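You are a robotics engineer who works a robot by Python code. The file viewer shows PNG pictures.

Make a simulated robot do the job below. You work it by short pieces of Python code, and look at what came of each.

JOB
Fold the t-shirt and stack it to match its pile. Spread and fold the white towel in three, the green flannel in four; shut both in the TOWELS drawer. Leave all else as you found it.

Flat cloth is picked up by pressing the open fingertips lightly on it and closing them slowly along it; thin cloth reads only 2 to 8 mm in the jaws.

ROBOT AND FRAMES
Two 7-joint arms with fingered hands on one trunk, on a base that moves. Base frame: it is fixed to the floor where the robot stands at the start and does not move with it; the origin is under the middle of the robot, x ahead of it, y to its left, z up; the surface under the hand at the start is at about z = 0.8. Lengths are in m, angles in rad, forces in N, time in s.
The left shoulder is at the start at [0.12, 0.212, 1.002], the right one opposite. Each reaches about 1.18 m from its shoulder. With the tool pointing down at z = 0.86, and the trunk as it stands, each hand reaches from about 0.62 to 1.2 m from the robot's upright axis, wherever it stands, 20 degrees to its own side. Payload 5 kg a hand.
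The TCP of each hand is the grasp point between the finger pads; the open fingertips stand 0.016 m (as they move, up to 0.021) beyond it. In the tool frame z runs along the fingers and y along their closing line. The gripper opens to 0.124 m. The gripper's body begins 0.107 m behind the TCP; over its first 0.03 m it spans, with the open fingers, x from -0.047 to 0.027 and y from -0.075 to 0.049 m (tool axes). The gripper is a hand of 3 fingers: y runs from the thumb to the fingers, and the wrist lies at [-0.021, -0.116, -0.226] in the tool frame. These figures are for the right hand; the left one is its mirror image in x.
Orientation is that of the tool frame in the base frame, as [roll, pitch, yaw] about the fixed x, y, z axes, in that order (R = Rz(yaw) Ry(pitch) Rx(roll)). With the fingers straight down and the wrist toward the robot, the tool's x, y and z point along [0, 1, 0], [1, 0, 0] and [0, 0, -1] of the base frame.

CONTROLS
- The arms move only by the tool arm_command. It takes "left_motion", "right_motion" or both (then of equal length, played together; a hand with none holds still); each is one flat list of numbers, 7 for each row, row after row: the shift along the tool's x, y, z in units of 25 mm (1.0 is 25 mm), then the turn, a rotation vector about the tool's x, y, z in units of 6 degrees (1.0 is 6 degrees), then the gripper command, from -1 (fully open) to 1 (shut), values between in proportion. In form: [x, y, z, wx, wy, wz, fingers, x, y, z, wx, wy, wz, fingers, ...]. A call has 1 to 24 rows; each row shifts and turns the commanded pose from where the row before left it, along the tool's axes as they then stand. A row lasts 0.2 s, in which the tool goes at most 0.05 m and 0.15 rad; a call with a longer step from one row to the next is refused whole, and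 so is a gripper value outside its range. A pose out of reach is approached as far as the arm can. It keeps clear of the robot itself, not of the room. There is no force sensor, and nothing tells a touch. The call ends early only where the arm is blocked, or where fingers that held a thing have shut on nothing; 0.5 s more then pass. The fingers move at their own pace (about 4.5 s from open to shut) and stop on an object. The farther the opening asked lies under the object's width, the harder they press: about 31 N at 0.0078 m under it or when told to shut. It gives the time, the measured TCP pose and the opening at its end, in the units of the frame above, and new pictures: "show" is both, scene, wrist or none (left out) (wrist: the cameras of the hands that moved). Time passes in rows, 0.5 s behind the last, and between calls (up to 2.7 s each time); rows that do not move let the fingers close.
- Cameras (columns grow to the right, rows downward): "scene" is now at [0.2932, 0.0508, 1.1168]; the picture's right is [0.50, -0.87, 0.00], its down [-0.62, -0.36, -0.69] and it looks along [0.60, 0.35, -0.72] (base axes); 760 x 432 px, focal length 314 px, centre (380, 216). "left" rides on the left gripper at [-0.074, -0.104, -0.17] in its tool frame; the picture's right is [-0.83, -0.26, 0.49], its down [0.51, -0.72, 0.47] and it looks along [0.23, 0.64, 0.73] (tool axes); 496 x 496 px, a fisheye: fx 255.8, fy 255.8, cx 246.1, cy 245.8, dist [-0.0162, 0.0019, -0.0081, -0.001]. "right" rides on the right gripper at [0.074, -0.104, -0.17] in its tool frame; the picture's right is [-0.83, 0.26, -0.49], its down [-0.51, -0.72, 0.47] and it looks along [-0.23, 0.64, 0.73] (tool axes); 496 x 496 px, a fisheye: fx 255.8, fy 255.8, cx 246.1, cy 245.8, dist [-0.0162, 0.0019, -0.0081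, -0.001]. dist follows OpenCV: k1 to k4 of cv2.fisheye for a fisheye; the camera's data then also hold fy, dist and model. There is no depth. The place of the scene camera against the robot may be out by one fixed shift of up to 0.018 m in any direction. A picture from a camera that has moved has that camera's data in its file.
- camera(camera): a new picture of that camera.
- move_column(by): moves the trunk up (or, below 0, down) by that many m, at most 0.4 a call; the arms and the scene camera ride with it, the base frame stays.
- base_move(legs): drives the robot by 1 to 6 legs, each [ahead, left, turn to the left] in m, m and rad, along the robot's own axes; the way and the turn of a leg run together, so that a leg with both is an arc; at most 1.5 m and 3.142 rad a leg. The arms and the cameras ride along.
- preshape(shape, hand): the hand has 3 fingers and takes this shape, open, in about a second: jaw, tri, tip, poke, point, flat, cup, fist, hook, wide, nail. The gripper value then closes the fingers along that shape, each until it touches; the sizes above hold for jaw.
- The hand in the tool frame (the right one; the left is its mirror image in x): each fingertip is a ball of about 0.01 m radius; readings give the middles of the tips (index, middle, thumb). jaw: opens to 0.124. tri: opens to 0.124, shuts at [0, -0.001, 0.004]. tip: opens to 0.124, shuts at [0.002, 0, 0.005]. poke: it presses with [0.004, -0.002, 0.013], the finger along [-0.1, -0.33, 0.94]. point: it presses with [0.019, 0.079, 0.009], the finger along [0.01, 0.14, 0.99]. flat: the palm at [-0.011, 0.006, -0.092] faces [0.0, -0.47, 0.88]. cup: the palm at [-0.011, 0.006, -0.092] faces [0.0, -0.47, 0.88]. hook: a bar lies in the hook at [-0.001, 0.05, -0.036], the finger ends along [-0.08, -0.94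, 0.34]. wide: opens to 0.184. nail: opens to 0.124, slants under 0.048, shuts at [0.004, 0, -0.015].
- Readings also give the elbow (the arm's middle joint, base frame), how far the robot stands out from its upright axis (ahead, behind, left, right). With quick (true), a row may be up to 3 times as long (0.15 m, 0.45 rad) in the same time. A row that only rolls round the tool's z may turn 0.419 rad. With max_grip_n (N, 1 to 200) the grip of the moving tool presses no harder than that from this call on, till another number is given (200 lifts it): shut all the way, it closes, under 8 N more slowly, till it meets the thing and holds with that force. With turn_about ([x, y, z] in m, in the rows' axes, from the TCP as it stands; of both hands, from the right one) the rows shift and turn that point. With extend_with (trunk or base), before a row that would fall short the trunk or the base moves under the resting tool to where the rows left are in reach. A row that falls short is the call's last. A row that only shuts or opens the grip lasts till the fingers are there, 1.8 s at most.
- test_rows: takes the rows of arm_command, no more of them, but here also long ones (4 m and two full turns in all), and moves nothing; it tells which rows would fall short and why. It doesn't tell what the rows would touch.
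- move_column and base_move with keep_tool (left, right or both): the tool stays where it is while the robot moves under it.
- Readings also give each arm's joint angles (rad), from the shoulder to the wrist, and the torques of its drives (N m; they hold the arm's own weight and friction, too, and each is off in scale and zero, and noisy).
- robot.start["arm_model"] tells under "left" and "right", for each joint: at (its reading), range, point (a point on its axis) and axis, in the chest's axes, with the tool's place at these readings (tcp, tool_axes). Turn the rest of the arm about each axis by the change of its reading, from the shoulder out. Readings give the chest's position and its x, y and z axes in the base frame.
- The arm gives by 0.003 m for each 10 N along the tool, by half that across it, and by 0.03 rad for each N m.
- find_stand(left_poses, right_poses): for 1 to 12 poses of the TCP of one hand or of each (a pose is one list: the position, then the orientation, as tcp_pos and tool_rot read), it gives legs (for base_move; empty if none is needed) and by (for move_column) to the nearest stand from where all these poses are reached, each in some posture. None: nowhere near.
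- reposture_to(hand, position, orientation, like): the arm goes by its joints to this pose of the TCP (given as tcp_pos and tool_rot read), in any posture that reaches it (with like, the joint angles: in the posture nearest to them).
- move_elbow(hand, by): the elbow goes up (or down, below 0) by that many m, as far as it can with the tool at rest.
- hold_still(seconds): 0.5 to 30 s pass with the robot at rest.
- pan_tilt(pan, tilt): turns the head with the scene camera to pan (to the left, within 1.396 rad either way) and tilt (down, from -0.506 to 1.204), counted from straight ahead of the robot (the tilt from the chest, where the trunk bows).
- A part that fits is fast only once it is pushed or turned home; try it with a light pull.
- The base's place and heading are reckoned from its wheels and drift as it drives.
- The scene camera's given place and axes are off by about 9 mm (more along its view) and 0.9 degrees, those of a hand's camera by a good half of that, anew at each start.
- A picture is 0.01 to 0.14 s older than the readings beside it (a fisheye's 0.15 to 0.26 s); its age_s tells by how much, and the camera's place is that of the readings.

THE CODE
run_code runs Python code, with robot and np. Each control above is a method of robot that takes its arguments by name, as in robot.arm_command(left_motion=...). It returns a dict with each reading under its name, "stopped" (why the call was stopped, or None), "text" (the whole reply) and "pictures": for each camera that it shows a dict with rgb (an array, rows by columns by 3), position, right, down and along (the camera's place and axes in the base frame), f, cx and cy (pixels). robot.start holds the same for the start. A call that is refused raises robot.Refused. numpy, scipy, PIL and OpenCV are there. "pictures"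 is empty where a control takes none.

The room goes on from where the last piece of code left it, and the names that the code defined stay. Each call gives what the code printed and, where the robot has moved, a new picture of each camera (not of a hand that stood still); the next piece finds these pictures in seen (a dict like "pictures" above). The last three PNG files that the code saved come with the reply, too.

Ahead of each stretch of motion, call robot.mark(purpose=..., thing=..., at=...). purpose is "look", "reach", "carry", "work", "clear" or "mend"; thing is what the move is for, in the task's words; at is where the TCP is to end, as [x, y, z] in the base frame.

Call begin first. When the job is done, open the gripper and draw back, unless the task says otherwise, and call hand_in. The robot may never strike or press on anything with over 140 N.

Request:
begin()

```text
The code runs in /workdir/runs/start0.
time: 0.0
left_tcp_pos: [0.6339, 0.2472, 0.9623]
left_tool_rot: [3.138, 0.004, 1.578]
left_finger_gap: 0.1238
left_shape: jaw
left_fingertips: [[-0.0087, 0.0709, 0.0036], [0.0155, 0.0709, 0.0053], [-0.0001, -0.0724, 0.0023]]
left_joint angles: [2.149, 1.126, -0.923, 2.3, 1.288, -1.717, 1.058]
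left_joint torques: [26.84, 1.94, 12.98, -4.37, -1.11, 0.83, 0.28]
left_elbow: [0.352, 0.6309, 0.9939]
right_tcp_pos: [0.6652, -0.1992, 0.9497]
right_tool_rot: [3.138, -0.005, 1.576]
right_finger_gap: 0.1238
right_shape: jaw
right_fingertips: [[0.0087, 0.0709, 0.0035], [-0.0156, 0.0709, 0.0049], [-0.0002, -0.0719, 0.0017]]
right_joint angles: [2.232, 1.023, -1.075, 2.25, -1.906, 1.686, -2.023]
right_joint torques: [29.08, 1.14, 16.73, -3.6, -0.97, -0.65, 0.24]
right_elbow: [0.3968, -0.603, 1.007]
trunk travel left (down, up): [-0.193, 0.371]
robot x, y, heading: [0.0003, 0.0007, 0.001]
stands out: [0.76, 0.3, 0.72, 0.69]
chest position: [0.1047, 0.0001, 1.0143]
chest axes: [[0.7616, 0.0, -0.6481], [0.0, 1.0, 0.0], [0.6481, 0.0, 0.7616]]
head pan, tilt: [0.524, 0.805]
at 0 s; pictures: scene, right, left
```

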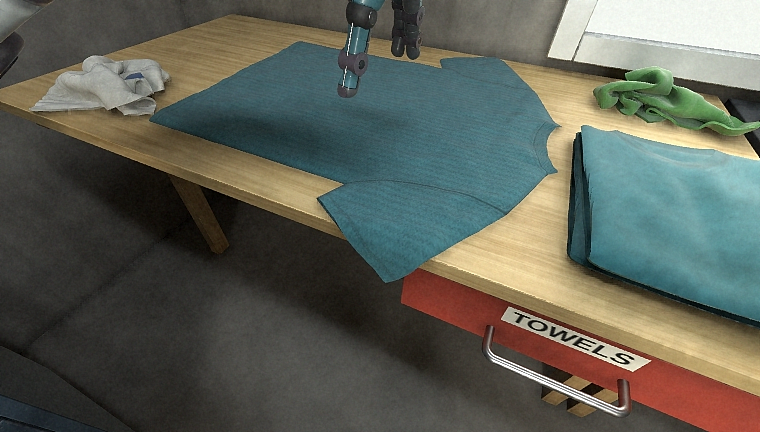

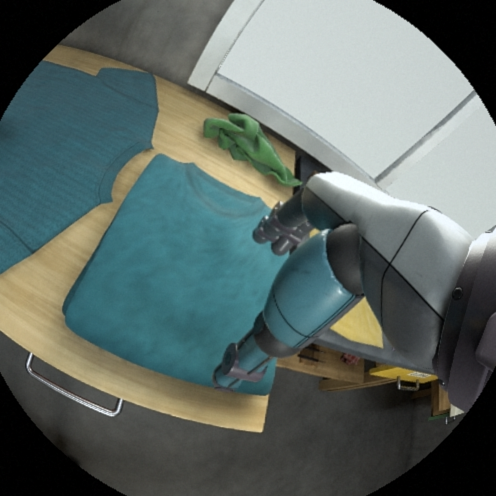

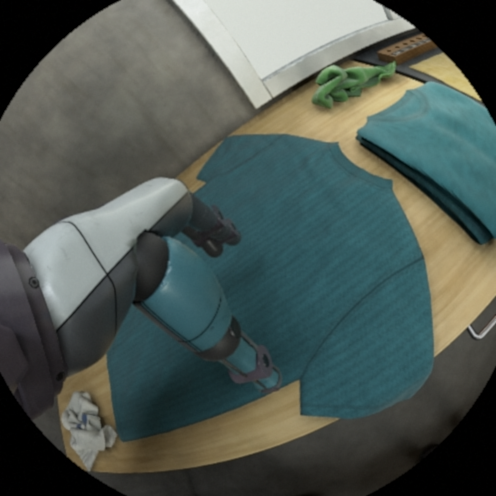

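```python
import numpy as np, cv2, json, time
from PIL import Image
s=robot.start
print(s.keys())
for k,v in s.items():
    if k not in('pictures','text'): print(k,v)
for k,p in s['pictures'].items():
    print(k,{a:(b if a!='rgb' else b.shape) for a,b in p.items()})
p=s['pictures']['scene']
Image.fromarray(p['rgb']).resize((1520,864),Image.LANCZOS).save('a.png')
Image.fromarray(s['pictures']['right']['rgb']).resize((1240,1240),Image.LANCZOS).save('b.png')
Image.fromarray(s['pictures']['left']['rgb']).resize((1240,1240),Image.LANCZOS).save('c.png')
```

```text
dict_keys(['stopped', 'text', 'time', 'left_tcp_pos', 'left_tool_rot', 'left_finger_gap', 'left_shape', 'left_fingertips', 'left_joint angles', 'left_joint torques', 'left_elbow', 'right_tcp_pos', 'right_tool_rot', 'right_finger_gap', 'right_shape', 'right_fingertips', 'right_joint angles', 'right_joint torques', 'right_elbow', 'trunk travel left (down, up)', 'robot x, y, heading', 'stands out', 'chest position', 'chest axes', 'head pan, tilt', 'pictures', 'arm_model'])
stopped None
time 0.0
left_tcp_pos [0.6339, 0.2472, 0.9623]
left_tool_rot [3.138, 0.004, 1.578]
left_finger_gap 0.1238
left_shape jaw
left_fingertips [[-0.0087, 0.0709, 0.0036], [0.0155, 0.0709, 0.0053], [-0.0001, -0.0724, 0.0023]]
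left_joint angles [2.149, 1.126, -0.923, 2.3, 1.288, -1.717, 1.058]
left_joint torques [26.84, 1.94, 12.98, -4.37, -1.11, 0.83, 0.28]
left_elbow [0.352, 0.6309, 0.9939]
right_tcp_pos [0.6652, -0.1992, 0.9497]
right_tool_rot [3.138, -0.005, 1.576]
right_finger_gap 0.1238
right_shape jaw
right_fingertips [[0.0087, 0.0709, 0.0035], [-0.0156, 0.0709, 0.0049], [-0.0002, -0.0719, 0.0017]]
right_joint angles [2.232, 1.023, -1.075, 2.25, -1.906, 1.686, -2.023]
right_joint torques [29.08, 1.14, 16.73, -3.6, -0.97, -0.65, 0.24]
right_elbow [0.3968, -0.603, 1.007]
trunk travel left (down, up) [-0.193, 0.371]
robot x, y, heading [0.0003, 0.0007, 0.001]
stands out [0.76, 0.3, 0.72, 0.69]
chest position [0.1047, 0.0001, 1.0143]
chest axes [[0.7616, 0.0, -0.6481], [0.0, 1.0, 0.0], [0.6481, 0.0, 0.7616]]
head pan, tilt [0.524, 0.805]
arm_model {'left': {'at': [2.1492, 1.12609, -0.92415, 2.30104, 1.28875, -1.71775, 1.05697], 'range': [[-1.15192, 2.96706], [-0.40143, 2.56563], [-2.56563, 2.56563], [0.03491, 2.51327], [-2.86234, 2.86234], [-2.00713, 2.00713], [-3.00197, 3.00197]], 'point': [[0.02, 0.1279, 0.0], [0.02, 0.2117, 0.0], [0.0717, 0.3413, 0.0337], [0.2021, 0.6313, 0.1447], [0.2132, 0.526, 0.245], [0.2024, 0.2683, 0.3989], [0.2561, 0.2684, 0.3871]], 'axis': [[0.0, -1.0, 0.0], [-0.5466, 0.0, 0.8374], [-0.3602, -0.9028, -0.2351], [0.8918, -0.2592, -0.3709], [0.0362, 0.8579, -0.5125], [-0.1851, -0.4982, -0.8471], [-0.9768, -0.0015, 0.2144]], 'slides': [False, False, False, False, False, False, False], 'tcp': [0.4371, 0.2471, 0.3032], 'tool_axes': [[-0.0031, 1.0, -0.0072], [0.759, 0.0071, 0.651], [0.6511, -0.0034, -0.759]]}, 'right': {'at': [2.2328, 1.02189, -1.07477, 2.2506, -1.9066, 1.68564, -2.02214], 'range': [[-1.15192, 2.96706], [-0.40143, 2.56563], [-2.56563, 2.56563], [0.03491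, 2.51327], [-2.86234, 2.86234], [-2.00713, 2.00713], [-3.00197, 3.00197]], 'point': [[0.02, -0.128, 0.0], [0.02, -0.2117, 0.0], [0.0791, -0.3342, 0.046], [0.2276, -0.6034, 0.1834], [0.2422, -0.4907, 0.2747], [0.2344, -0.2225, 0.4096], [0.2882, -0.222, 0.3978]], 'axis': [[0.0, -1.0, 0.0], [0.6146, 0.0, -0.7888], [0.4115, -0.8531, 0.3206], [-0.8608, -0.2483, 0.4442], [-0.0259, 0.8931, 0.449], [-0.1961, 0.4359, -0.8784], [0.9767, 0.0077, -0.2143]], 'slides': [False, False, False, False, False, False, False], 'tcp': [0.469, -0.1992, 0.3138], 'tool_axes': [[-0.0076, 1.0, 0.0014], [0.7589, 0.0048, 0.6511], [0.6511, 0.006, -0.759]]}}
scene {'position': array([0.2932, 0.0508, 1.1168]), 'right': array([ 0.4998, -0.8662,  0.    ]), 'down': array([-0.624 , -0.3601, -0.6935]), 'along': array([ 0.6007,  0.3466, -0.7205]), 'f': 314.3, 'cx': 380.0, 'cy': 216.0, 'age_s': 0.029, 'rgb': (432, 760, 3)}
right {'position': array([ 0.5602, -0.1273,  1.1191]), 'right': array([ 0.2624, -0.8322,  0.4884]), 'down': array([-0.7177, -0.5067, -0.4777]), 'along': array([ 0.645 , -0.2252, -0.7303]), 'f': 255.8, 'cx': 246.1, 'cy': 245.8, 'fy': 255.8, 'dist': array([-0.0162,  0.0019, -0.0081, -0.001 ]), 'model': 'fisheye', 'age_s': 0.174, 'rgb': (496, 496, 3)}
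left {'position': array([0.5306, 0.1711, 1.1329]), 'right': array([-0.255 , -0.8331, -0.4907]), 'down': array([-0.7224,  0.5015, -0.4761]), 'along': array([ 0.6428,  0.2331, -0.7297]), 'f': 255.8, 'cx': 246.1, 'cy': 245.8, 'fy': 255.8, 'dist': array([-0.0162,  0.0019, -0.0081, -0.001 ]), 'model': 'fisheye', 'age_s': 0.245, 'rgb': (496, 496, 3)}
at 0 s; pictures: a.png, b.png, c.png
```

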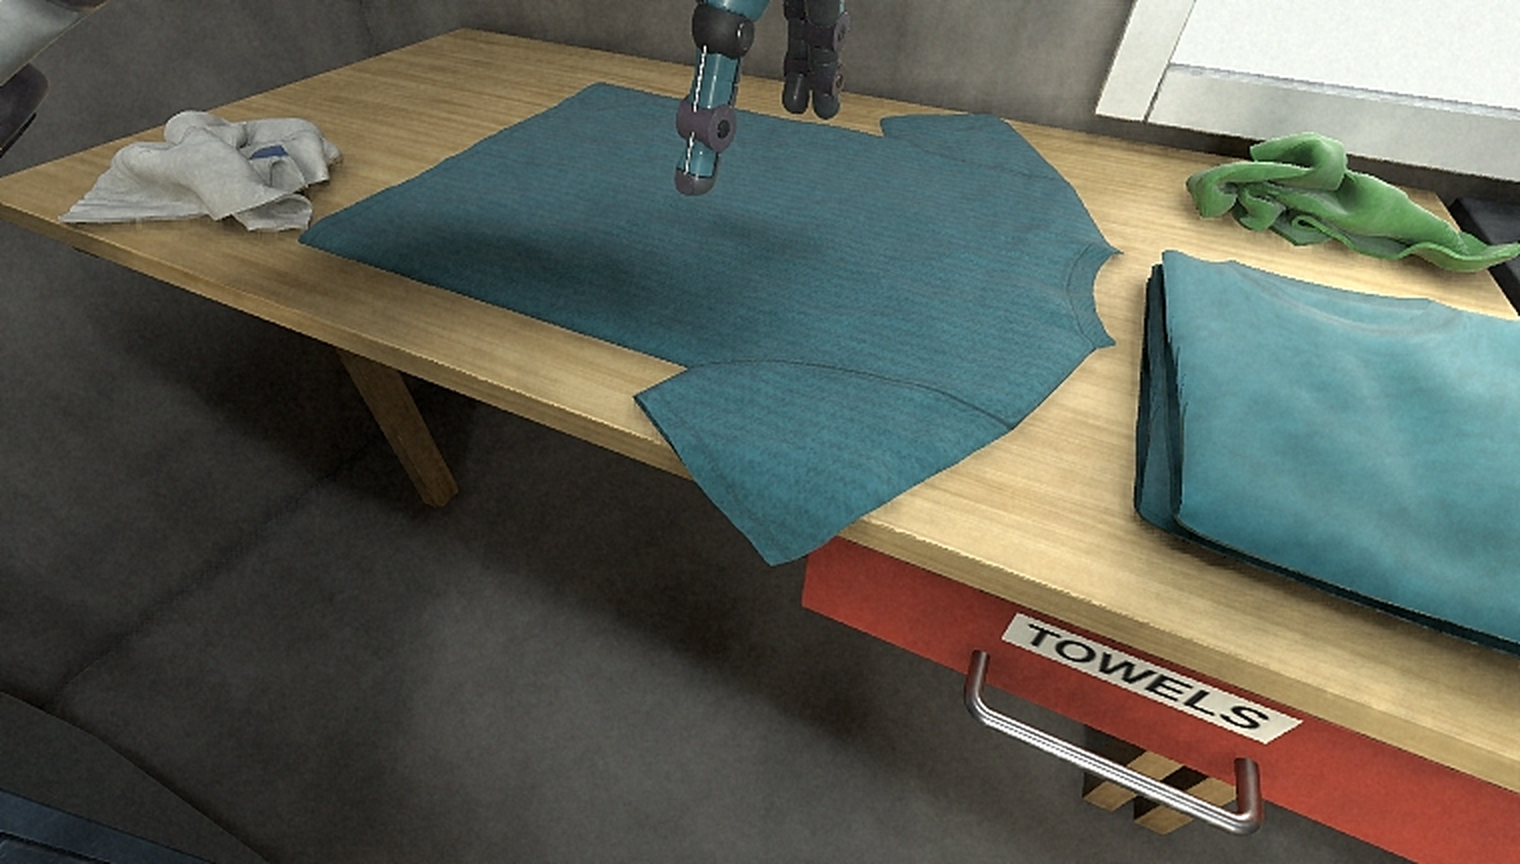

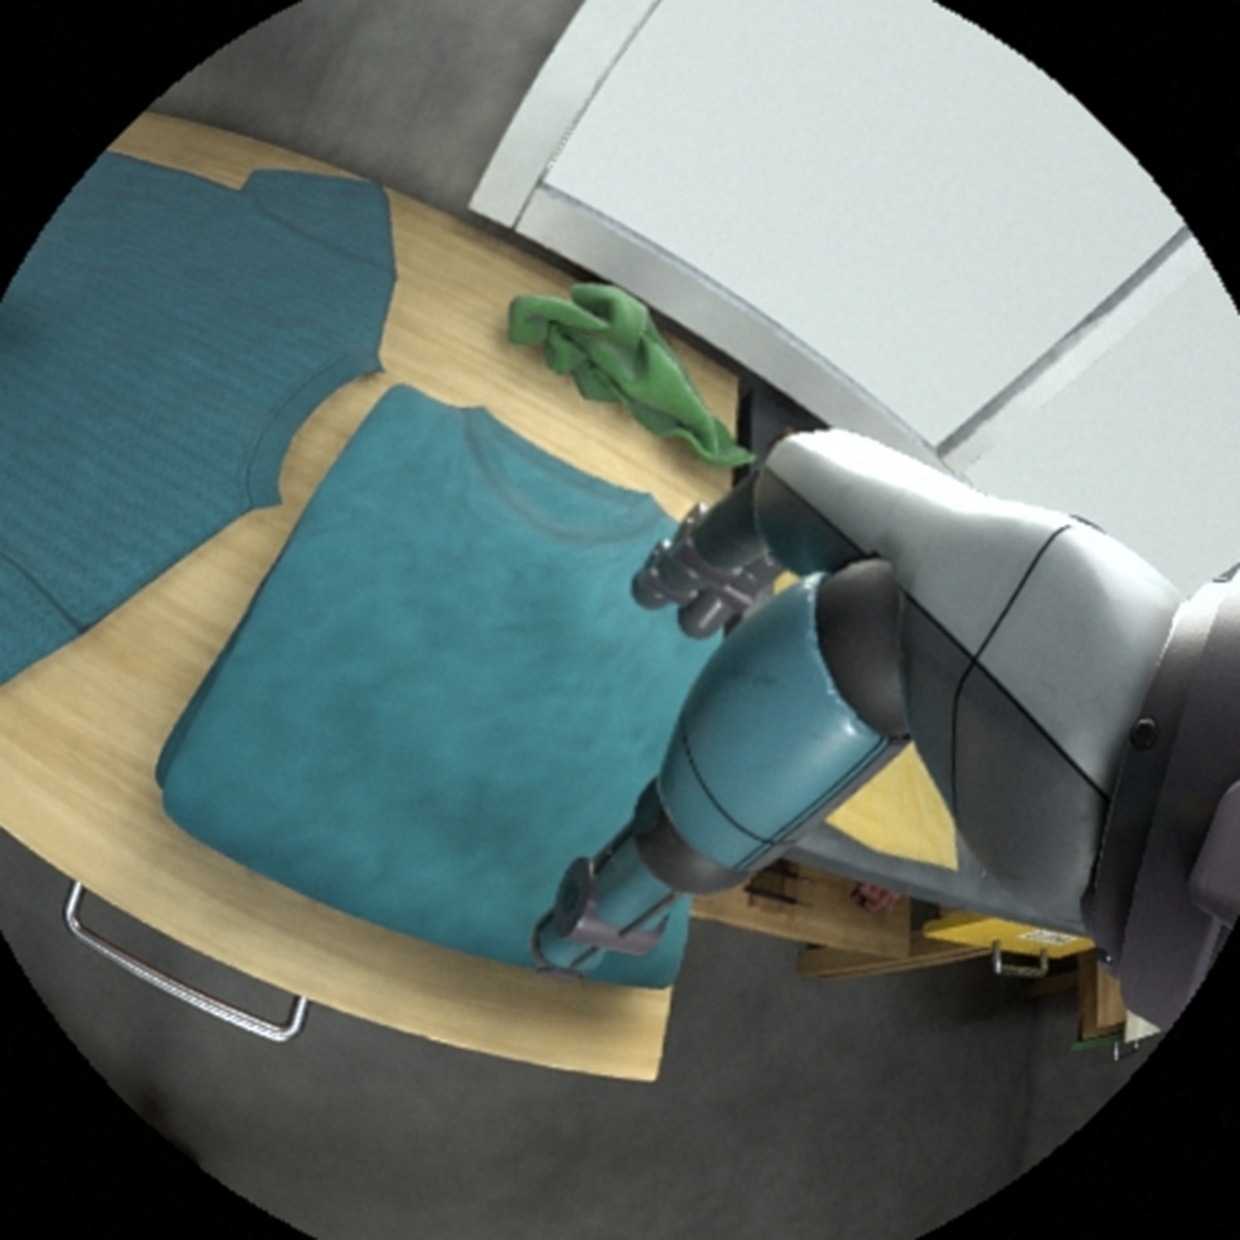

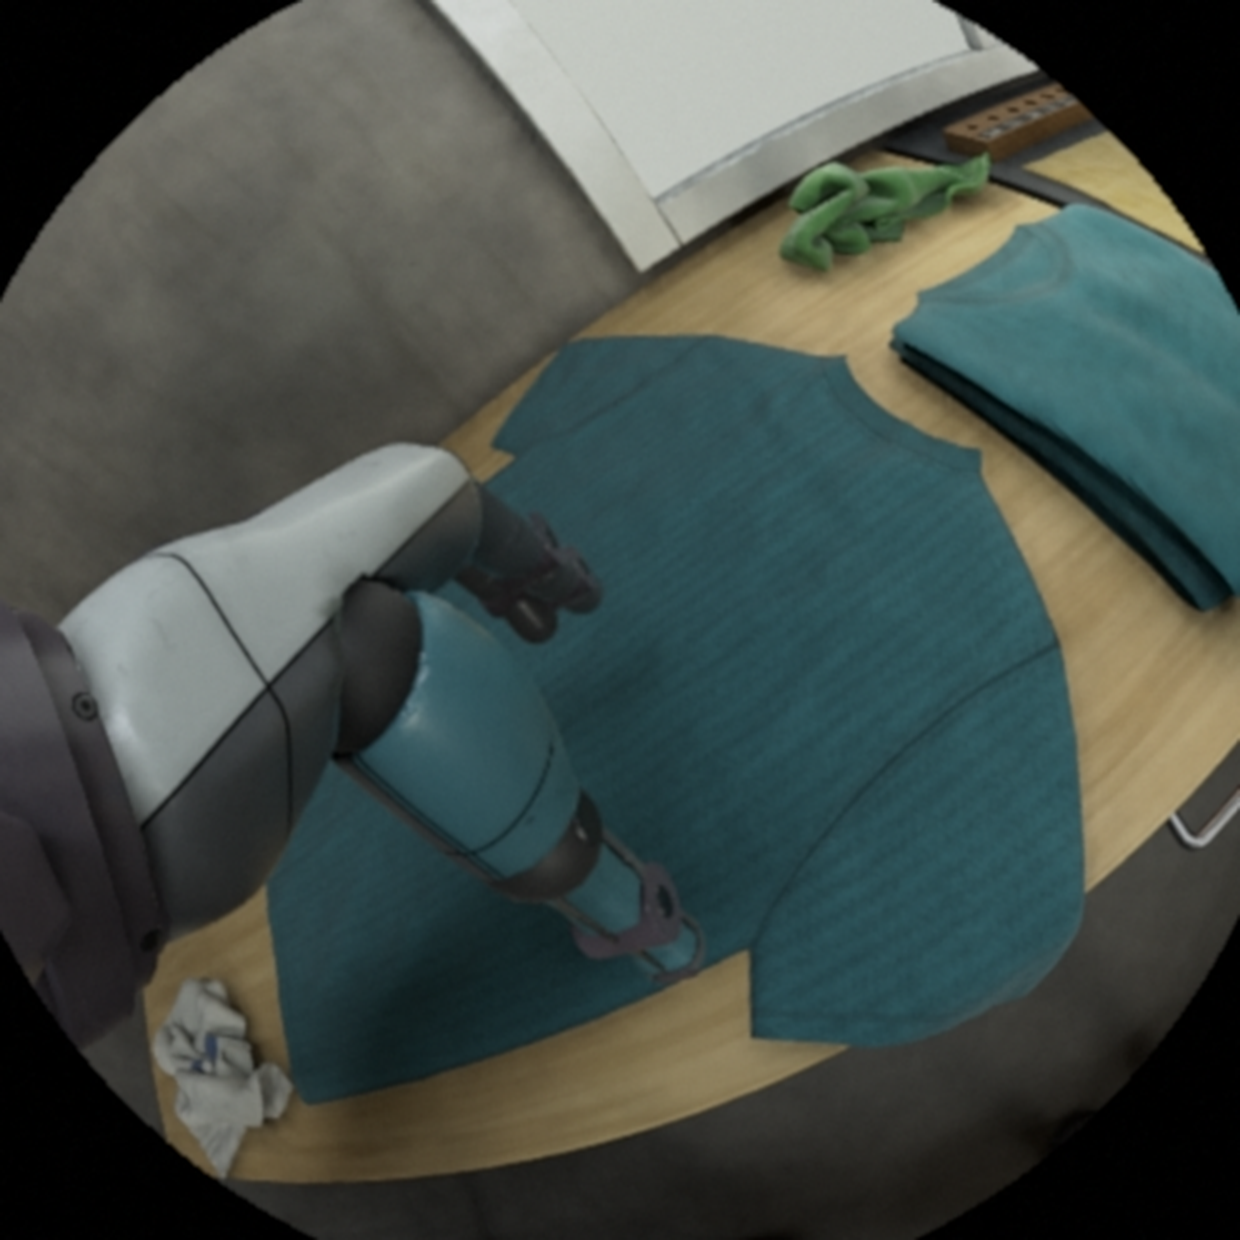

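```python
from scipy.spatial.transform import Rotation as Rot
def ray(p,u,v):
    if p.get('model')=='fisheye':
        x=(u-p['cx'])/p['f']; y=(v-p['cy'])/p['fy']; td=np.hypot(x,y); k=p['dist']; t=td
        for _ in range(20):
            g=t*(1+k[0]*t**2+k[1]*t**4+k[2]*t**6+k[3]*t**8)-td
            dg=1+3*k[0]*t**2+5*k[1]*t**4+7*k[2]*t**6+9*k[3]*t**8
            t-=g/dg
        s_=np.sin(t)/max(td,1e-9); d=np.array([x*s_,y*s_,np.cos(t)])
    else:
        d=np.array([(u-p['cx'])/p['f'],(v-p['cy'])/p['f'],1.0])
    w=d[0]*np.array(p['right'])+d[1]*np.array(p['down'])+d[2]*np.array(p['along'])
    return np.array(p['position'],float),w/np.linalg.norm(w)
def onz(p,u,v,z):
    o,d=ray(p,u,v); return o+d*(z-o[2])/d[2]
def proj(p,P):
    P=np.asarray(P,float); d=P-np.array(p['position'])
    x=d@np.array(p['right']); y=d@np.array(p['down']); z=d@np.array(p['along'])
    if p.get('model')=='fisheye':
        r=np.hypot(x,y); t=np.arctan2(r,z); k=p['dist']
        td=t*(1+k[0]*t**2+k[1]*t**4+k[2]*t**6+k[3]*t**8)
        td=np.where(t>1.35,10,td)
        return np.stack([p['cx']+p['f']*td*x/np.maximum(r,1e-9),p['cy']+p['fy']*td*y/np.maximum(r,1e-9)],-1)
    z=np.where(z<0.01,1e-6,z)
    return np.stack([p['cx']+p['f']*x/z,p['cy']+p['f']*y/z],-1)
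def tri(*obs):
    A=np.zeros((3,3));b=np.zeros(3);R=[]
    for p,u,v in obs:
        o,d=ray(p,u,v); M=np.eye(3)-np.outer(d,d); A+=M;b+=M@o;R.append((o,M))
    X=np.linalg.solve(A,b)
    return X.round(4),[round(float(np.linalg.norm(M@(X-o))),4) for o,M in R]
def ortho(p,z,xr=(0.3,1.25),yr=(-0.55,1.25),res=0.00125,grid=0.1,name=None,gain=1.0):
    xs=np.arange(xr[1],xr[0],-res); ys=np.arange(yr[1],yr[0],-res)
    X,Y=np.meshgrid(xs,ys,indexing='ij'); P=np.stack([X,Y,np.full_like(X,z)],-1)
    uv=proj(p,P).astype(np.float32)
    im=cv2.remap(p['rgb'],uv[...,0],uv[...,1],cv2.INTER_CUBIC)
    im=np.clip(im*gain,0,255).astype(np.uint8)
    if grid:
        ov=im.copy()
        for x in np.arange(np.ceil(xr[0]/grid)*grid,xr[1],grid):
            r=int(round((xr[1]-x)/res)); cv2.line(ov,(0,r),(im.shape[1],r),(255,255,0),1)
        for y in np.arange(np.ceil(yr[0]/grid)*grid,yr[1],grid):
            c=int(round((yr[1]-y)/res)); cv2.line(ov,(c,0),(c,im.shape[0]),(255,255,0),1)
        im=cv2.addWeighted(im,0.7,ov,0.3,0)
        for x in np.arange(np.ceil(xr[0]/grid)*grid,xr[1],grid):
            r=int(round((xr[1]-x)/res)); cv2.putText(im,'%.2f'%x,(2,r-2),0,0.45,(255,60,60),1)
        for y in np.arange(np.ceil(yr[0]/grid)*grid,yr[1],grid):
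            c=int(round((yr[1]-y)/res)); cv2.putText(im,'%.2f'%y,(c+2,12),0,0.45,(255,60,60),1)
    if name: Image.fromarray(im).save(name)
    return im
P0=robot.start['pictures']; S,Rr,L=P0['scene'],P0['right'],P0['left']
print('collar far',tri((S,1121/2,252/2),(Rr,383/2.5,371/2.5),(L,845/2.5,356/2.5)))
print('collar near',tri((S,1115/2,344/2),(Rr,280/2.5,503/2.5),(L,980/2.5,451/2.5)))
print('hem near',tri((S,299/2,240/2),(L,305/2.5,1103/2.5)))
print('sleeve near',tri((S,635/2,398/2),(L,752/2.5,1037/2.5)))
print('armpit far',tri((S,884/2,135/2),(Rr,241/2.5,190/2.5),(L,514/2.5,456/2.5)))
print('seam near',tri((S,1016/2,426/2),(Rr,85/2.5,631/2.5),(L,1058/2.5,645/2.5)))
print('pile corner',tri((S,1165/2,251/2),(Rr,398/2.5,385/2.5),(L,893/2.5,328/2.5)))
print('pile collar',tri((S,1232/2,261/2),(Rr,484/2.5,407/2.5),(L,918/2.5,294/2.5)))
print('pile collar2',tri((S,1424/2,299/2),(Rr,650/2.5,493/2.5),(L,1020/2.5,226/2.5)))
print('handle L',tri((S,975/2,712/2),(Rr,70/2.5,920/2.5),(L,1195/2.5,840/2.5)))
print('handle R',tri((S,1250/2,825/2),(Rr,288/2.5,1033/2.5)))
ortho(S,0.8,name='a.png');ortho(Rr,0.8,name='b.png');ortho(L,0.8,name='c.png');
```

```text
collar far (array([0.935 , 0.0189, 0.8001]), [0.0039, 0.0037, 0.001])
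collar near (array([0.7801, 0.0013, 0.8013]), [0.0039, 0.0037, 0.0006])
hem near (array([0.5332, 0.6517, 0.8264]), [0.0105, 0.0105])
sleeve near (array([0.5279, 0.2813, 0.8186]), [0.0042, 0.0042])
armpit far (array([1.085 , 0.3245, 0.7979]), [0.0061, 0.0049, 0.0015])
seam near (array([0.642 , 0.0463, 0.8031]), [0.0058, 0.0051, 0.0024])
pile corner (array([ 0.8941, -0.0116,  0.832 ]), [0.0037, 0.004, 0.0029])
pile collar (array([ 0.9385, -0.0676,  0.8164]), [0.0025, 0.0025, 0.0014])
pile collar2 (array([ 0.9517, -0.2104,  0.82  ]), [0.005, 0.002, 0.004])
handle L (array([ 4.971e-01, -1.000e-04,  6.951e-01]), [0.0059, 0.0016, 0.0046])
handle R (array([ 0.5126, -0.1539,  0.6933]), [0.0017, 0.0017])
at 0 s; pictures: a.png, b.png, c.png
```

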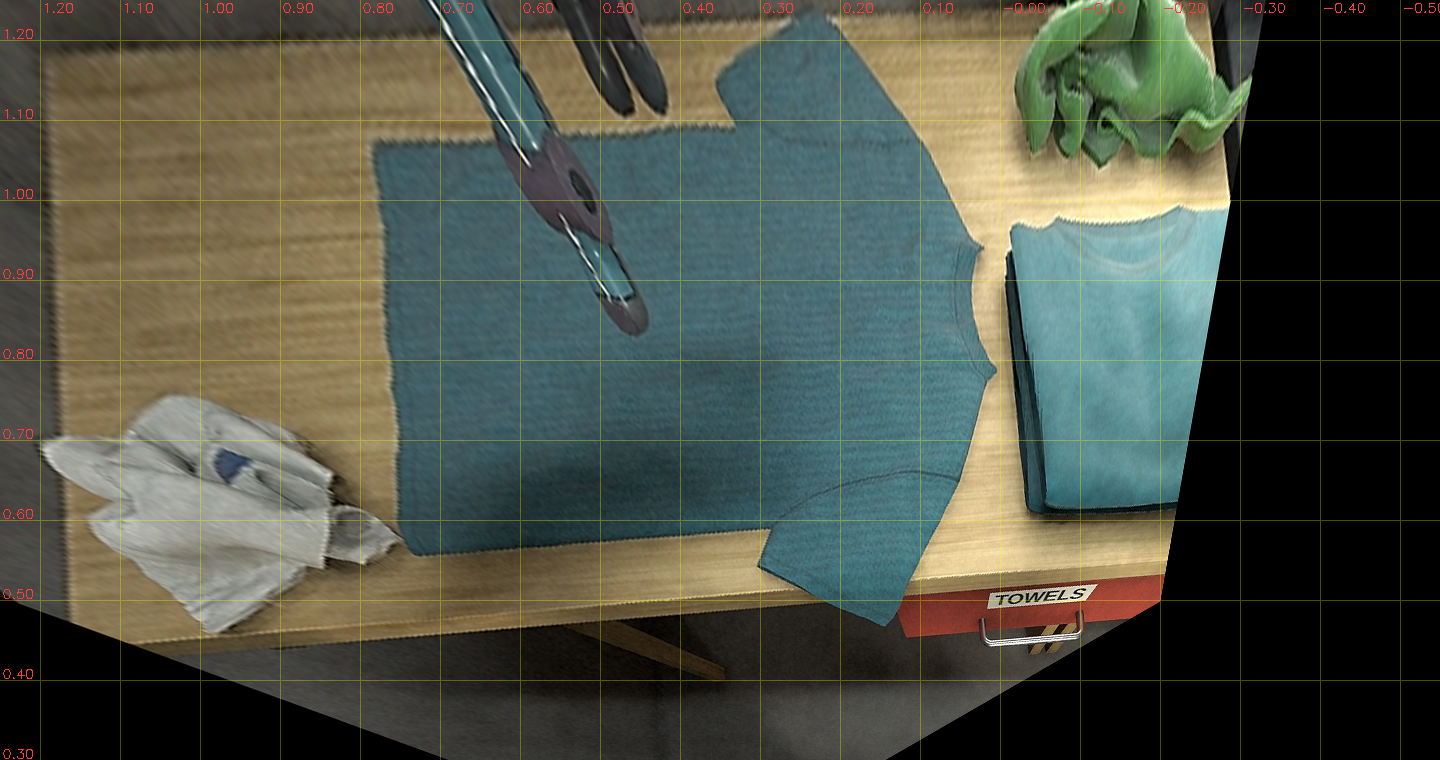

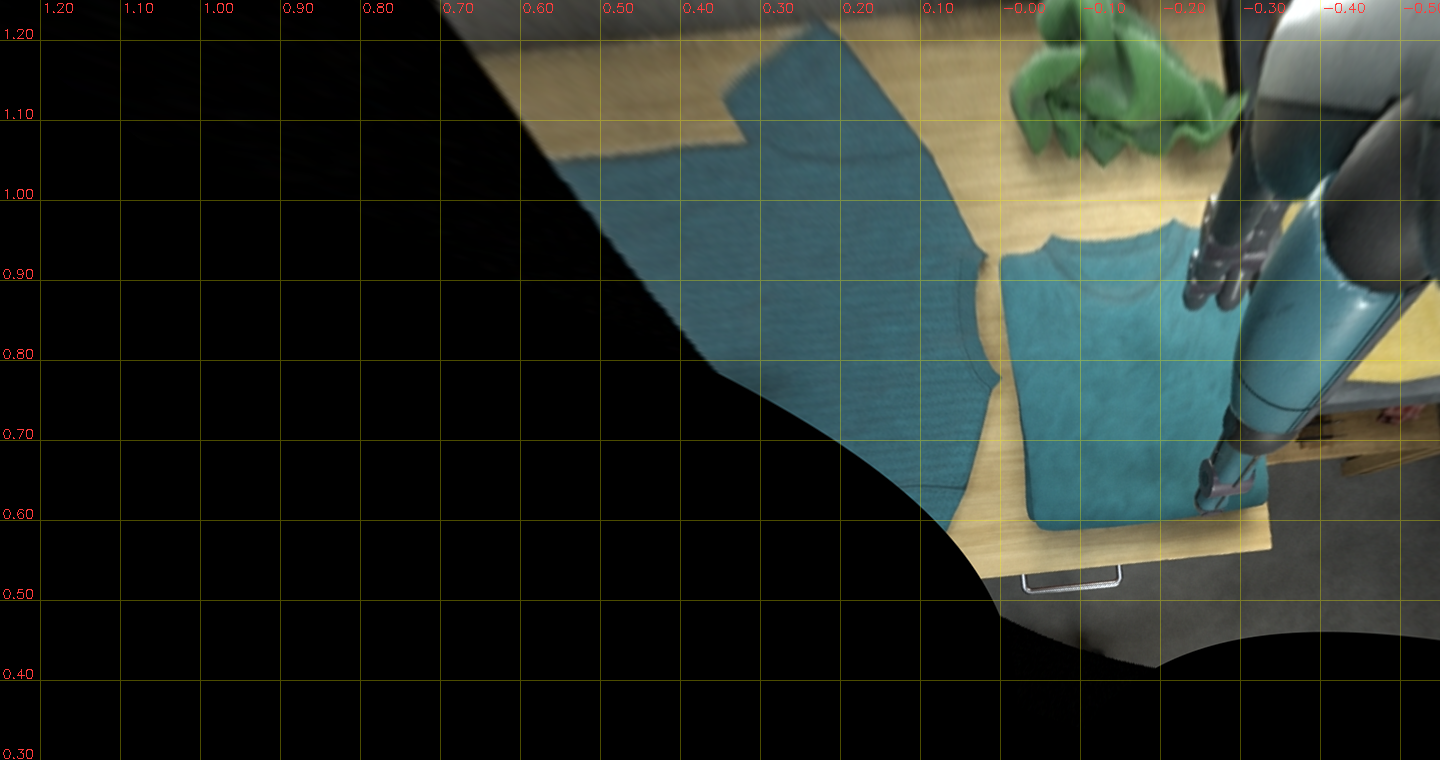

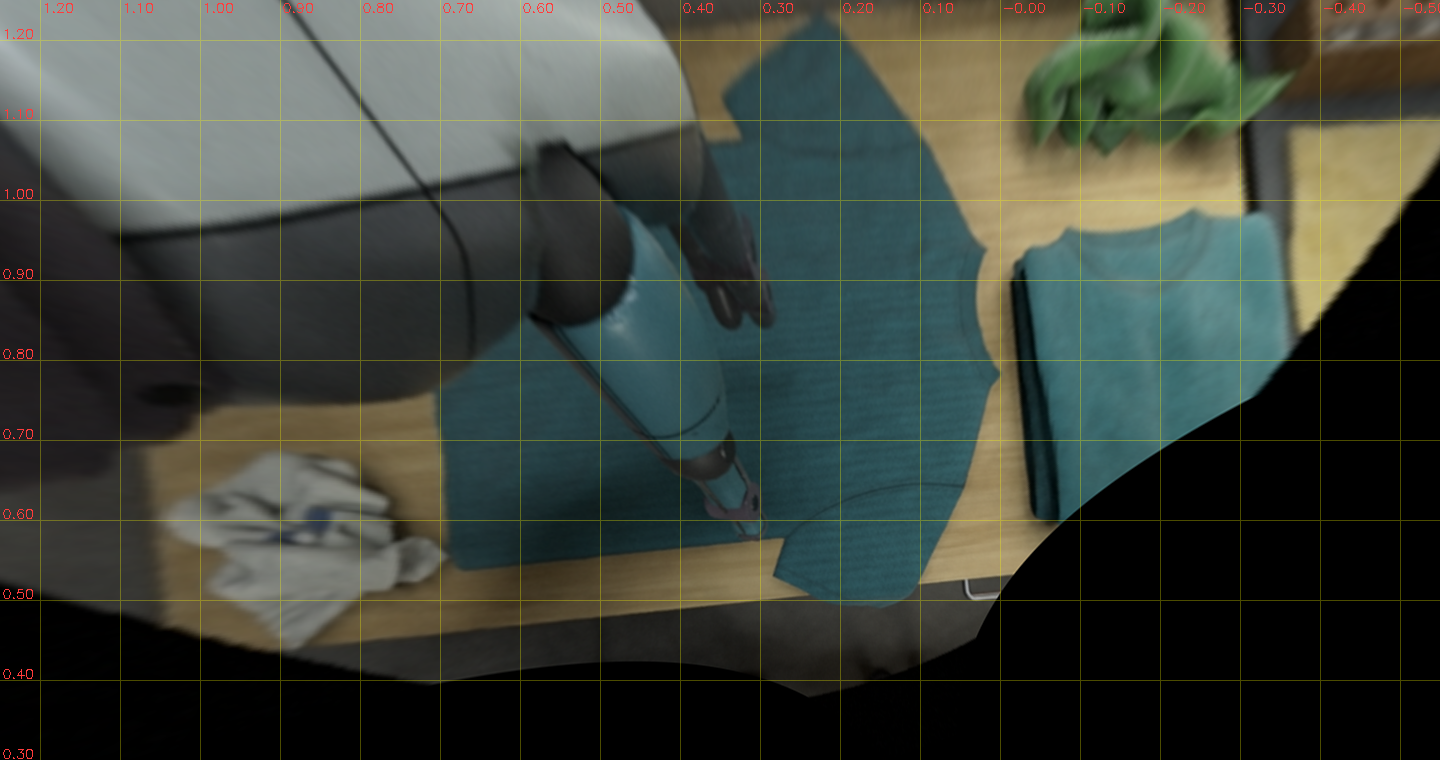

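```python
robot.mark(purpose="look",thing="the pile, the green flannel and the TOWELS drawer",at=[0.665,-0.199,0.95])
r=robot.pan_tilt(pan=-0.35,tilt=0.70)
print(r['text'])
S1=r['pictures']['scene']
print({a:(b if a!='rgb' else b.shape) for a,b in S1.items()})
Image.fromarray(S1['rgb']).resize((1520,864),Image.LANCZOS).save('a.png')
ortho(S1,0.8,name='b.png',xr=(0.3,1.35),yr=(-1.1,0.6));
```

```text
time: 1.6
left_tcp_pos: [0.6339, 0.2472, 0.9623]
left_tool_rot: [3.138, 0.004, 1.578]
left_finger_gap: 0.1238
left_shape: jaw
left_fingertips: [[-0.0087, 0.0709, 0.0036], [0.0155, 0.0709, 0.0053], [-0.0001, -0.0724, 0.0023]]
left_joint angles: [2.149, 1.126, -0.923, 2.3, 1.288, -1.717, 1.058]
left_joint torques: [26.94, 2.34, 12.65, -4.17, -1.16, 0.77, 0.33]
left_elbow: [0.352, 0.6309, 0.9939]
right_tcp_pos: [0.6652, -0.1992, 0.9497]
right_tool_rot: [3.138, -0.005, 1.576]
right_finger_gap: 0.1238
right_shape: jaw
right_fingertips: [[0.0087, 0.0709, 0.0035], [-0.0156, 0.0709, 0.0049], [-0.0002, -0.0719, 0.0017]]
right_joint angles: [2.232, 1.023, -1.075, 2.251, -1.906, 1.686, -2.023]
right_joint torques: [29.56, 1.32, 16.13, -3.72, -1.0, -0.6, 0.21]
right_elbow: [0.3968, -0.603, 1.007]
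trunk travel left (down, up): [-0.193, 0.371]
robot x, y, heading: [0.0003, 0.0007, 0.001]
stands out: [0.76, 0.3, 0.72, 0.69]
chest position: [0.1047, 0.0001, 1.0143]
chest axes: [[0.7616, 0.0, -0.6481], [0.0, 1.0, 0.0], [0.6481, 0.0, 0.7616]]
head pan, tilt: [-0.351, 0.702]
{'position': array([ 0.3069, -0.0373,  1.1276]), 'right': array([-0.3439, -0.939 ,  0.    ]), 'down': array([-0.6061,  0.222 , -0.7638]), 'along': array([ 0.7172, -0.2627, -0.6455]), 'f': 314.3, 'cx': 380.0, 'cy': 216.0, 'age_s': 0.047, 'rgb': (432, 760, 3)}
at 2 s; pictures: scene, a.png, b.png
```

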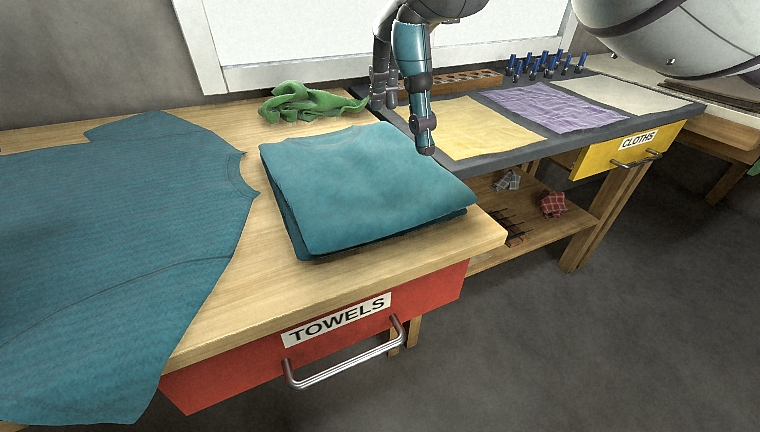

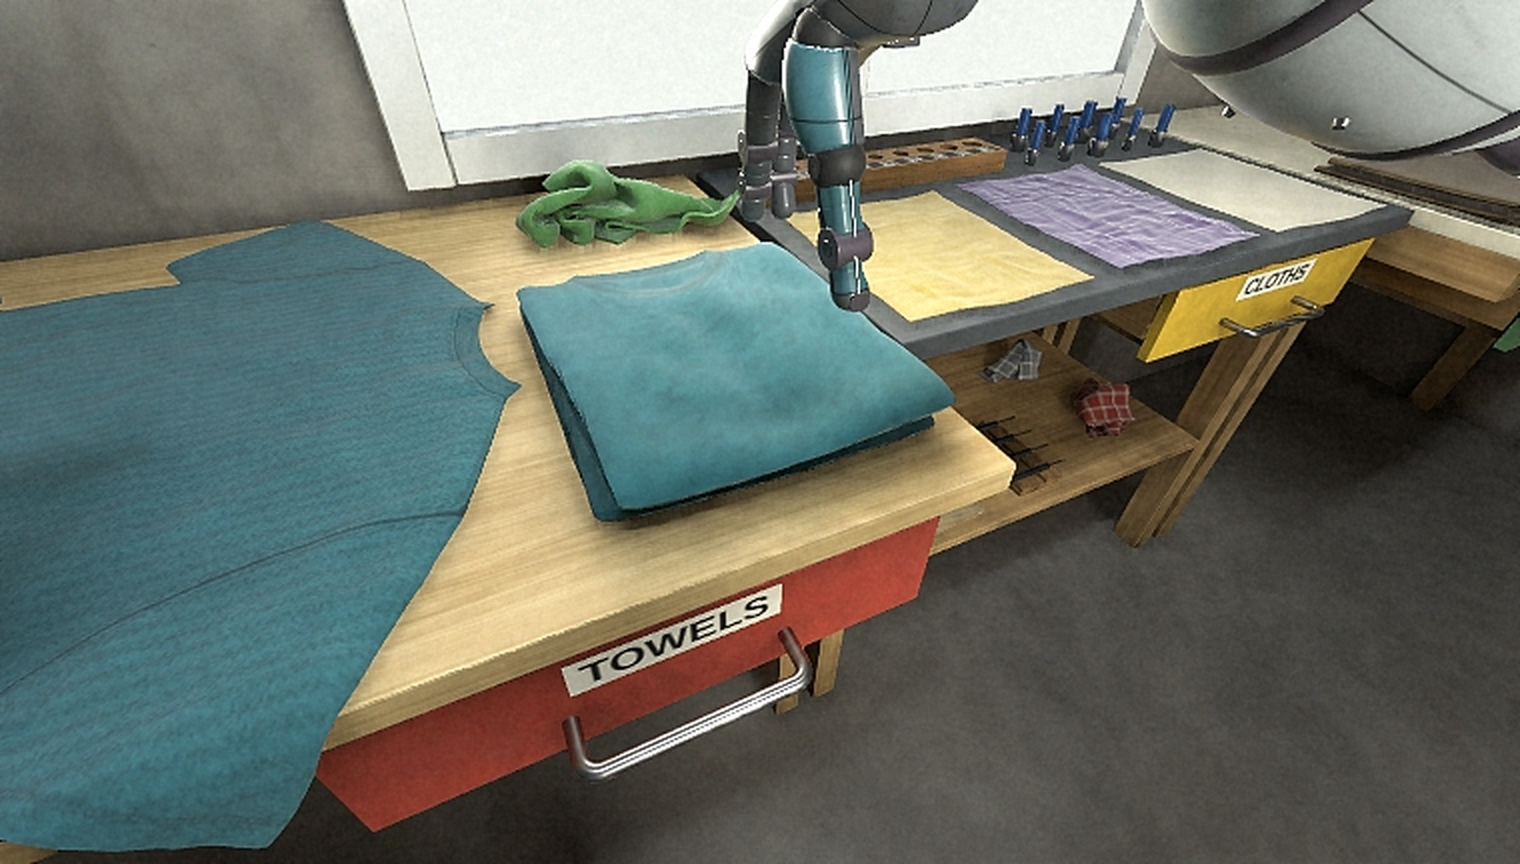

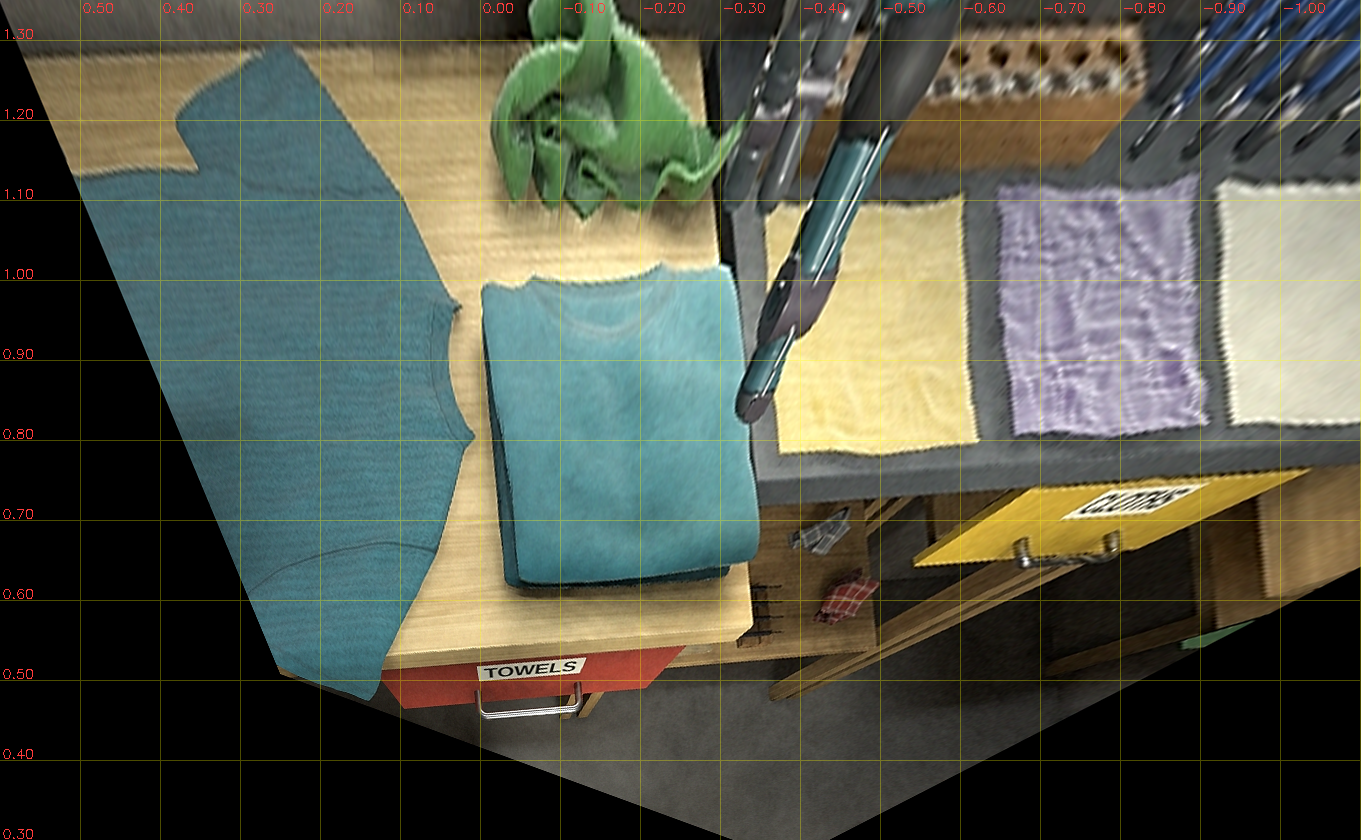

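```python
def Rm(rpy): return Rot.from_euler('xyz',rpy).as_matrix()
def tips(r,h):
    return np.array(r[h+'_tcp_pos'])+np.array(r[h+'_fingertips'])@Rm(r[h+'_tool_rot']).T
def crops(items,half=16,k=8,cols=6,name='a.png'):
    tiles=[]
    for lab,p,u,v in items:
        M=np.array([[k,0,k*half-k*u],[0,k,k*half-k*v]],float)
        t=cv2.warpAffine(p['rgb'],M,(2*half*k,2*half*k),flags=cv2.INTER_CUBIC)
        t=np.clip(t*1.25,0,255).astype(np.uint8)
        c=half*k
        cv2.circle(t,(c,c),2,(255,0,0),-1)
        for i in range(-half+half%5,half+1,5):
            cv2.line(t,(c+i*k,0),(c+i*k,6),(255,255,0),1);cv2.line(t,(0,c+i*k),(6,c+i*k),(255,255,0),1)
        cv2.putText(t,'%s %.1f,%.1f'%(lab,u,v),(8,2*c-6),0,0.42,(255,255,255),1)
        tiles.append(t)
    while len(tiles)%cols: tiles.append(np.zeros_like(tiles[0]))
    im=np.vstack([np.hstack(tiles[i:i+cols]) for i in range(0,len(tiles),cols)])
    Image.fromarray(im).save(name)
st=robot.start
it=[]
for lab,p,h in(('S',S,'left'),('S1',S1,'right'),('L',L,'left'),('R',Rr,'right')):
    for i,t in enumerate(tips(st,h)):
        uv=proj(p,t); it.append((lab+str(i),p,*uv))
crops(it,half=25,k=5,cols=6,name='a.png')
OB={
'colF':{'S':(560.5,126),'S1':(247,152),'R':(153,148.4),'L':(338,142.4)},
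'colN':{'S':(557.5,172),'S1':(260,193),'R':(112,201),'L':(392,180.4)},
'pitF':{'S':(442,67.5),'S1':(89,141),'R':(96.4,76),'L':(205.6,182.4)},
'slvF':{'S':(440,59.5),'S1':(83.5,133),'L':(197,178)},
'seamN':{'S':(508,213),'S1':(232,255.5),'R':(34,252.4),'L':(423,258)},
'hemN':{'S':(149.5,120),'L':(122,441)},
'slvN':{'S':(317.5,199),'L':(301,415)},
'pitN':{'S':(345,183.5),'L':(300,379.5)},
'tabR':{'S1':(507,232),'R':(263,432)},
'pileC':{'S':(616,130.5),'S1':(287,138),'R':(193.6,163),'L':(367,117.6)},
'pileC2':{'S':(712,149.5),'S1':(353,125.5),'R':(260,197),'L':(408,90.4)},
'win':{'S':(548,56),'S1':(204,95),'R':(188,83.5),'L':(256,108.5)},
}
CAM={'S':S,'S1':S1,'R':Rr,'L':L}
it=[(n+' '+c,CAM[c],*uv) for n,o in OB.items() for c,uv in o.items()]
crops(it[:24],half=12,k=10,name='b.png');crops(it[24:],half=12,k=10,name='c.png')
```

```text
at 2 s; pictures: a.png, b.png, c.png
```

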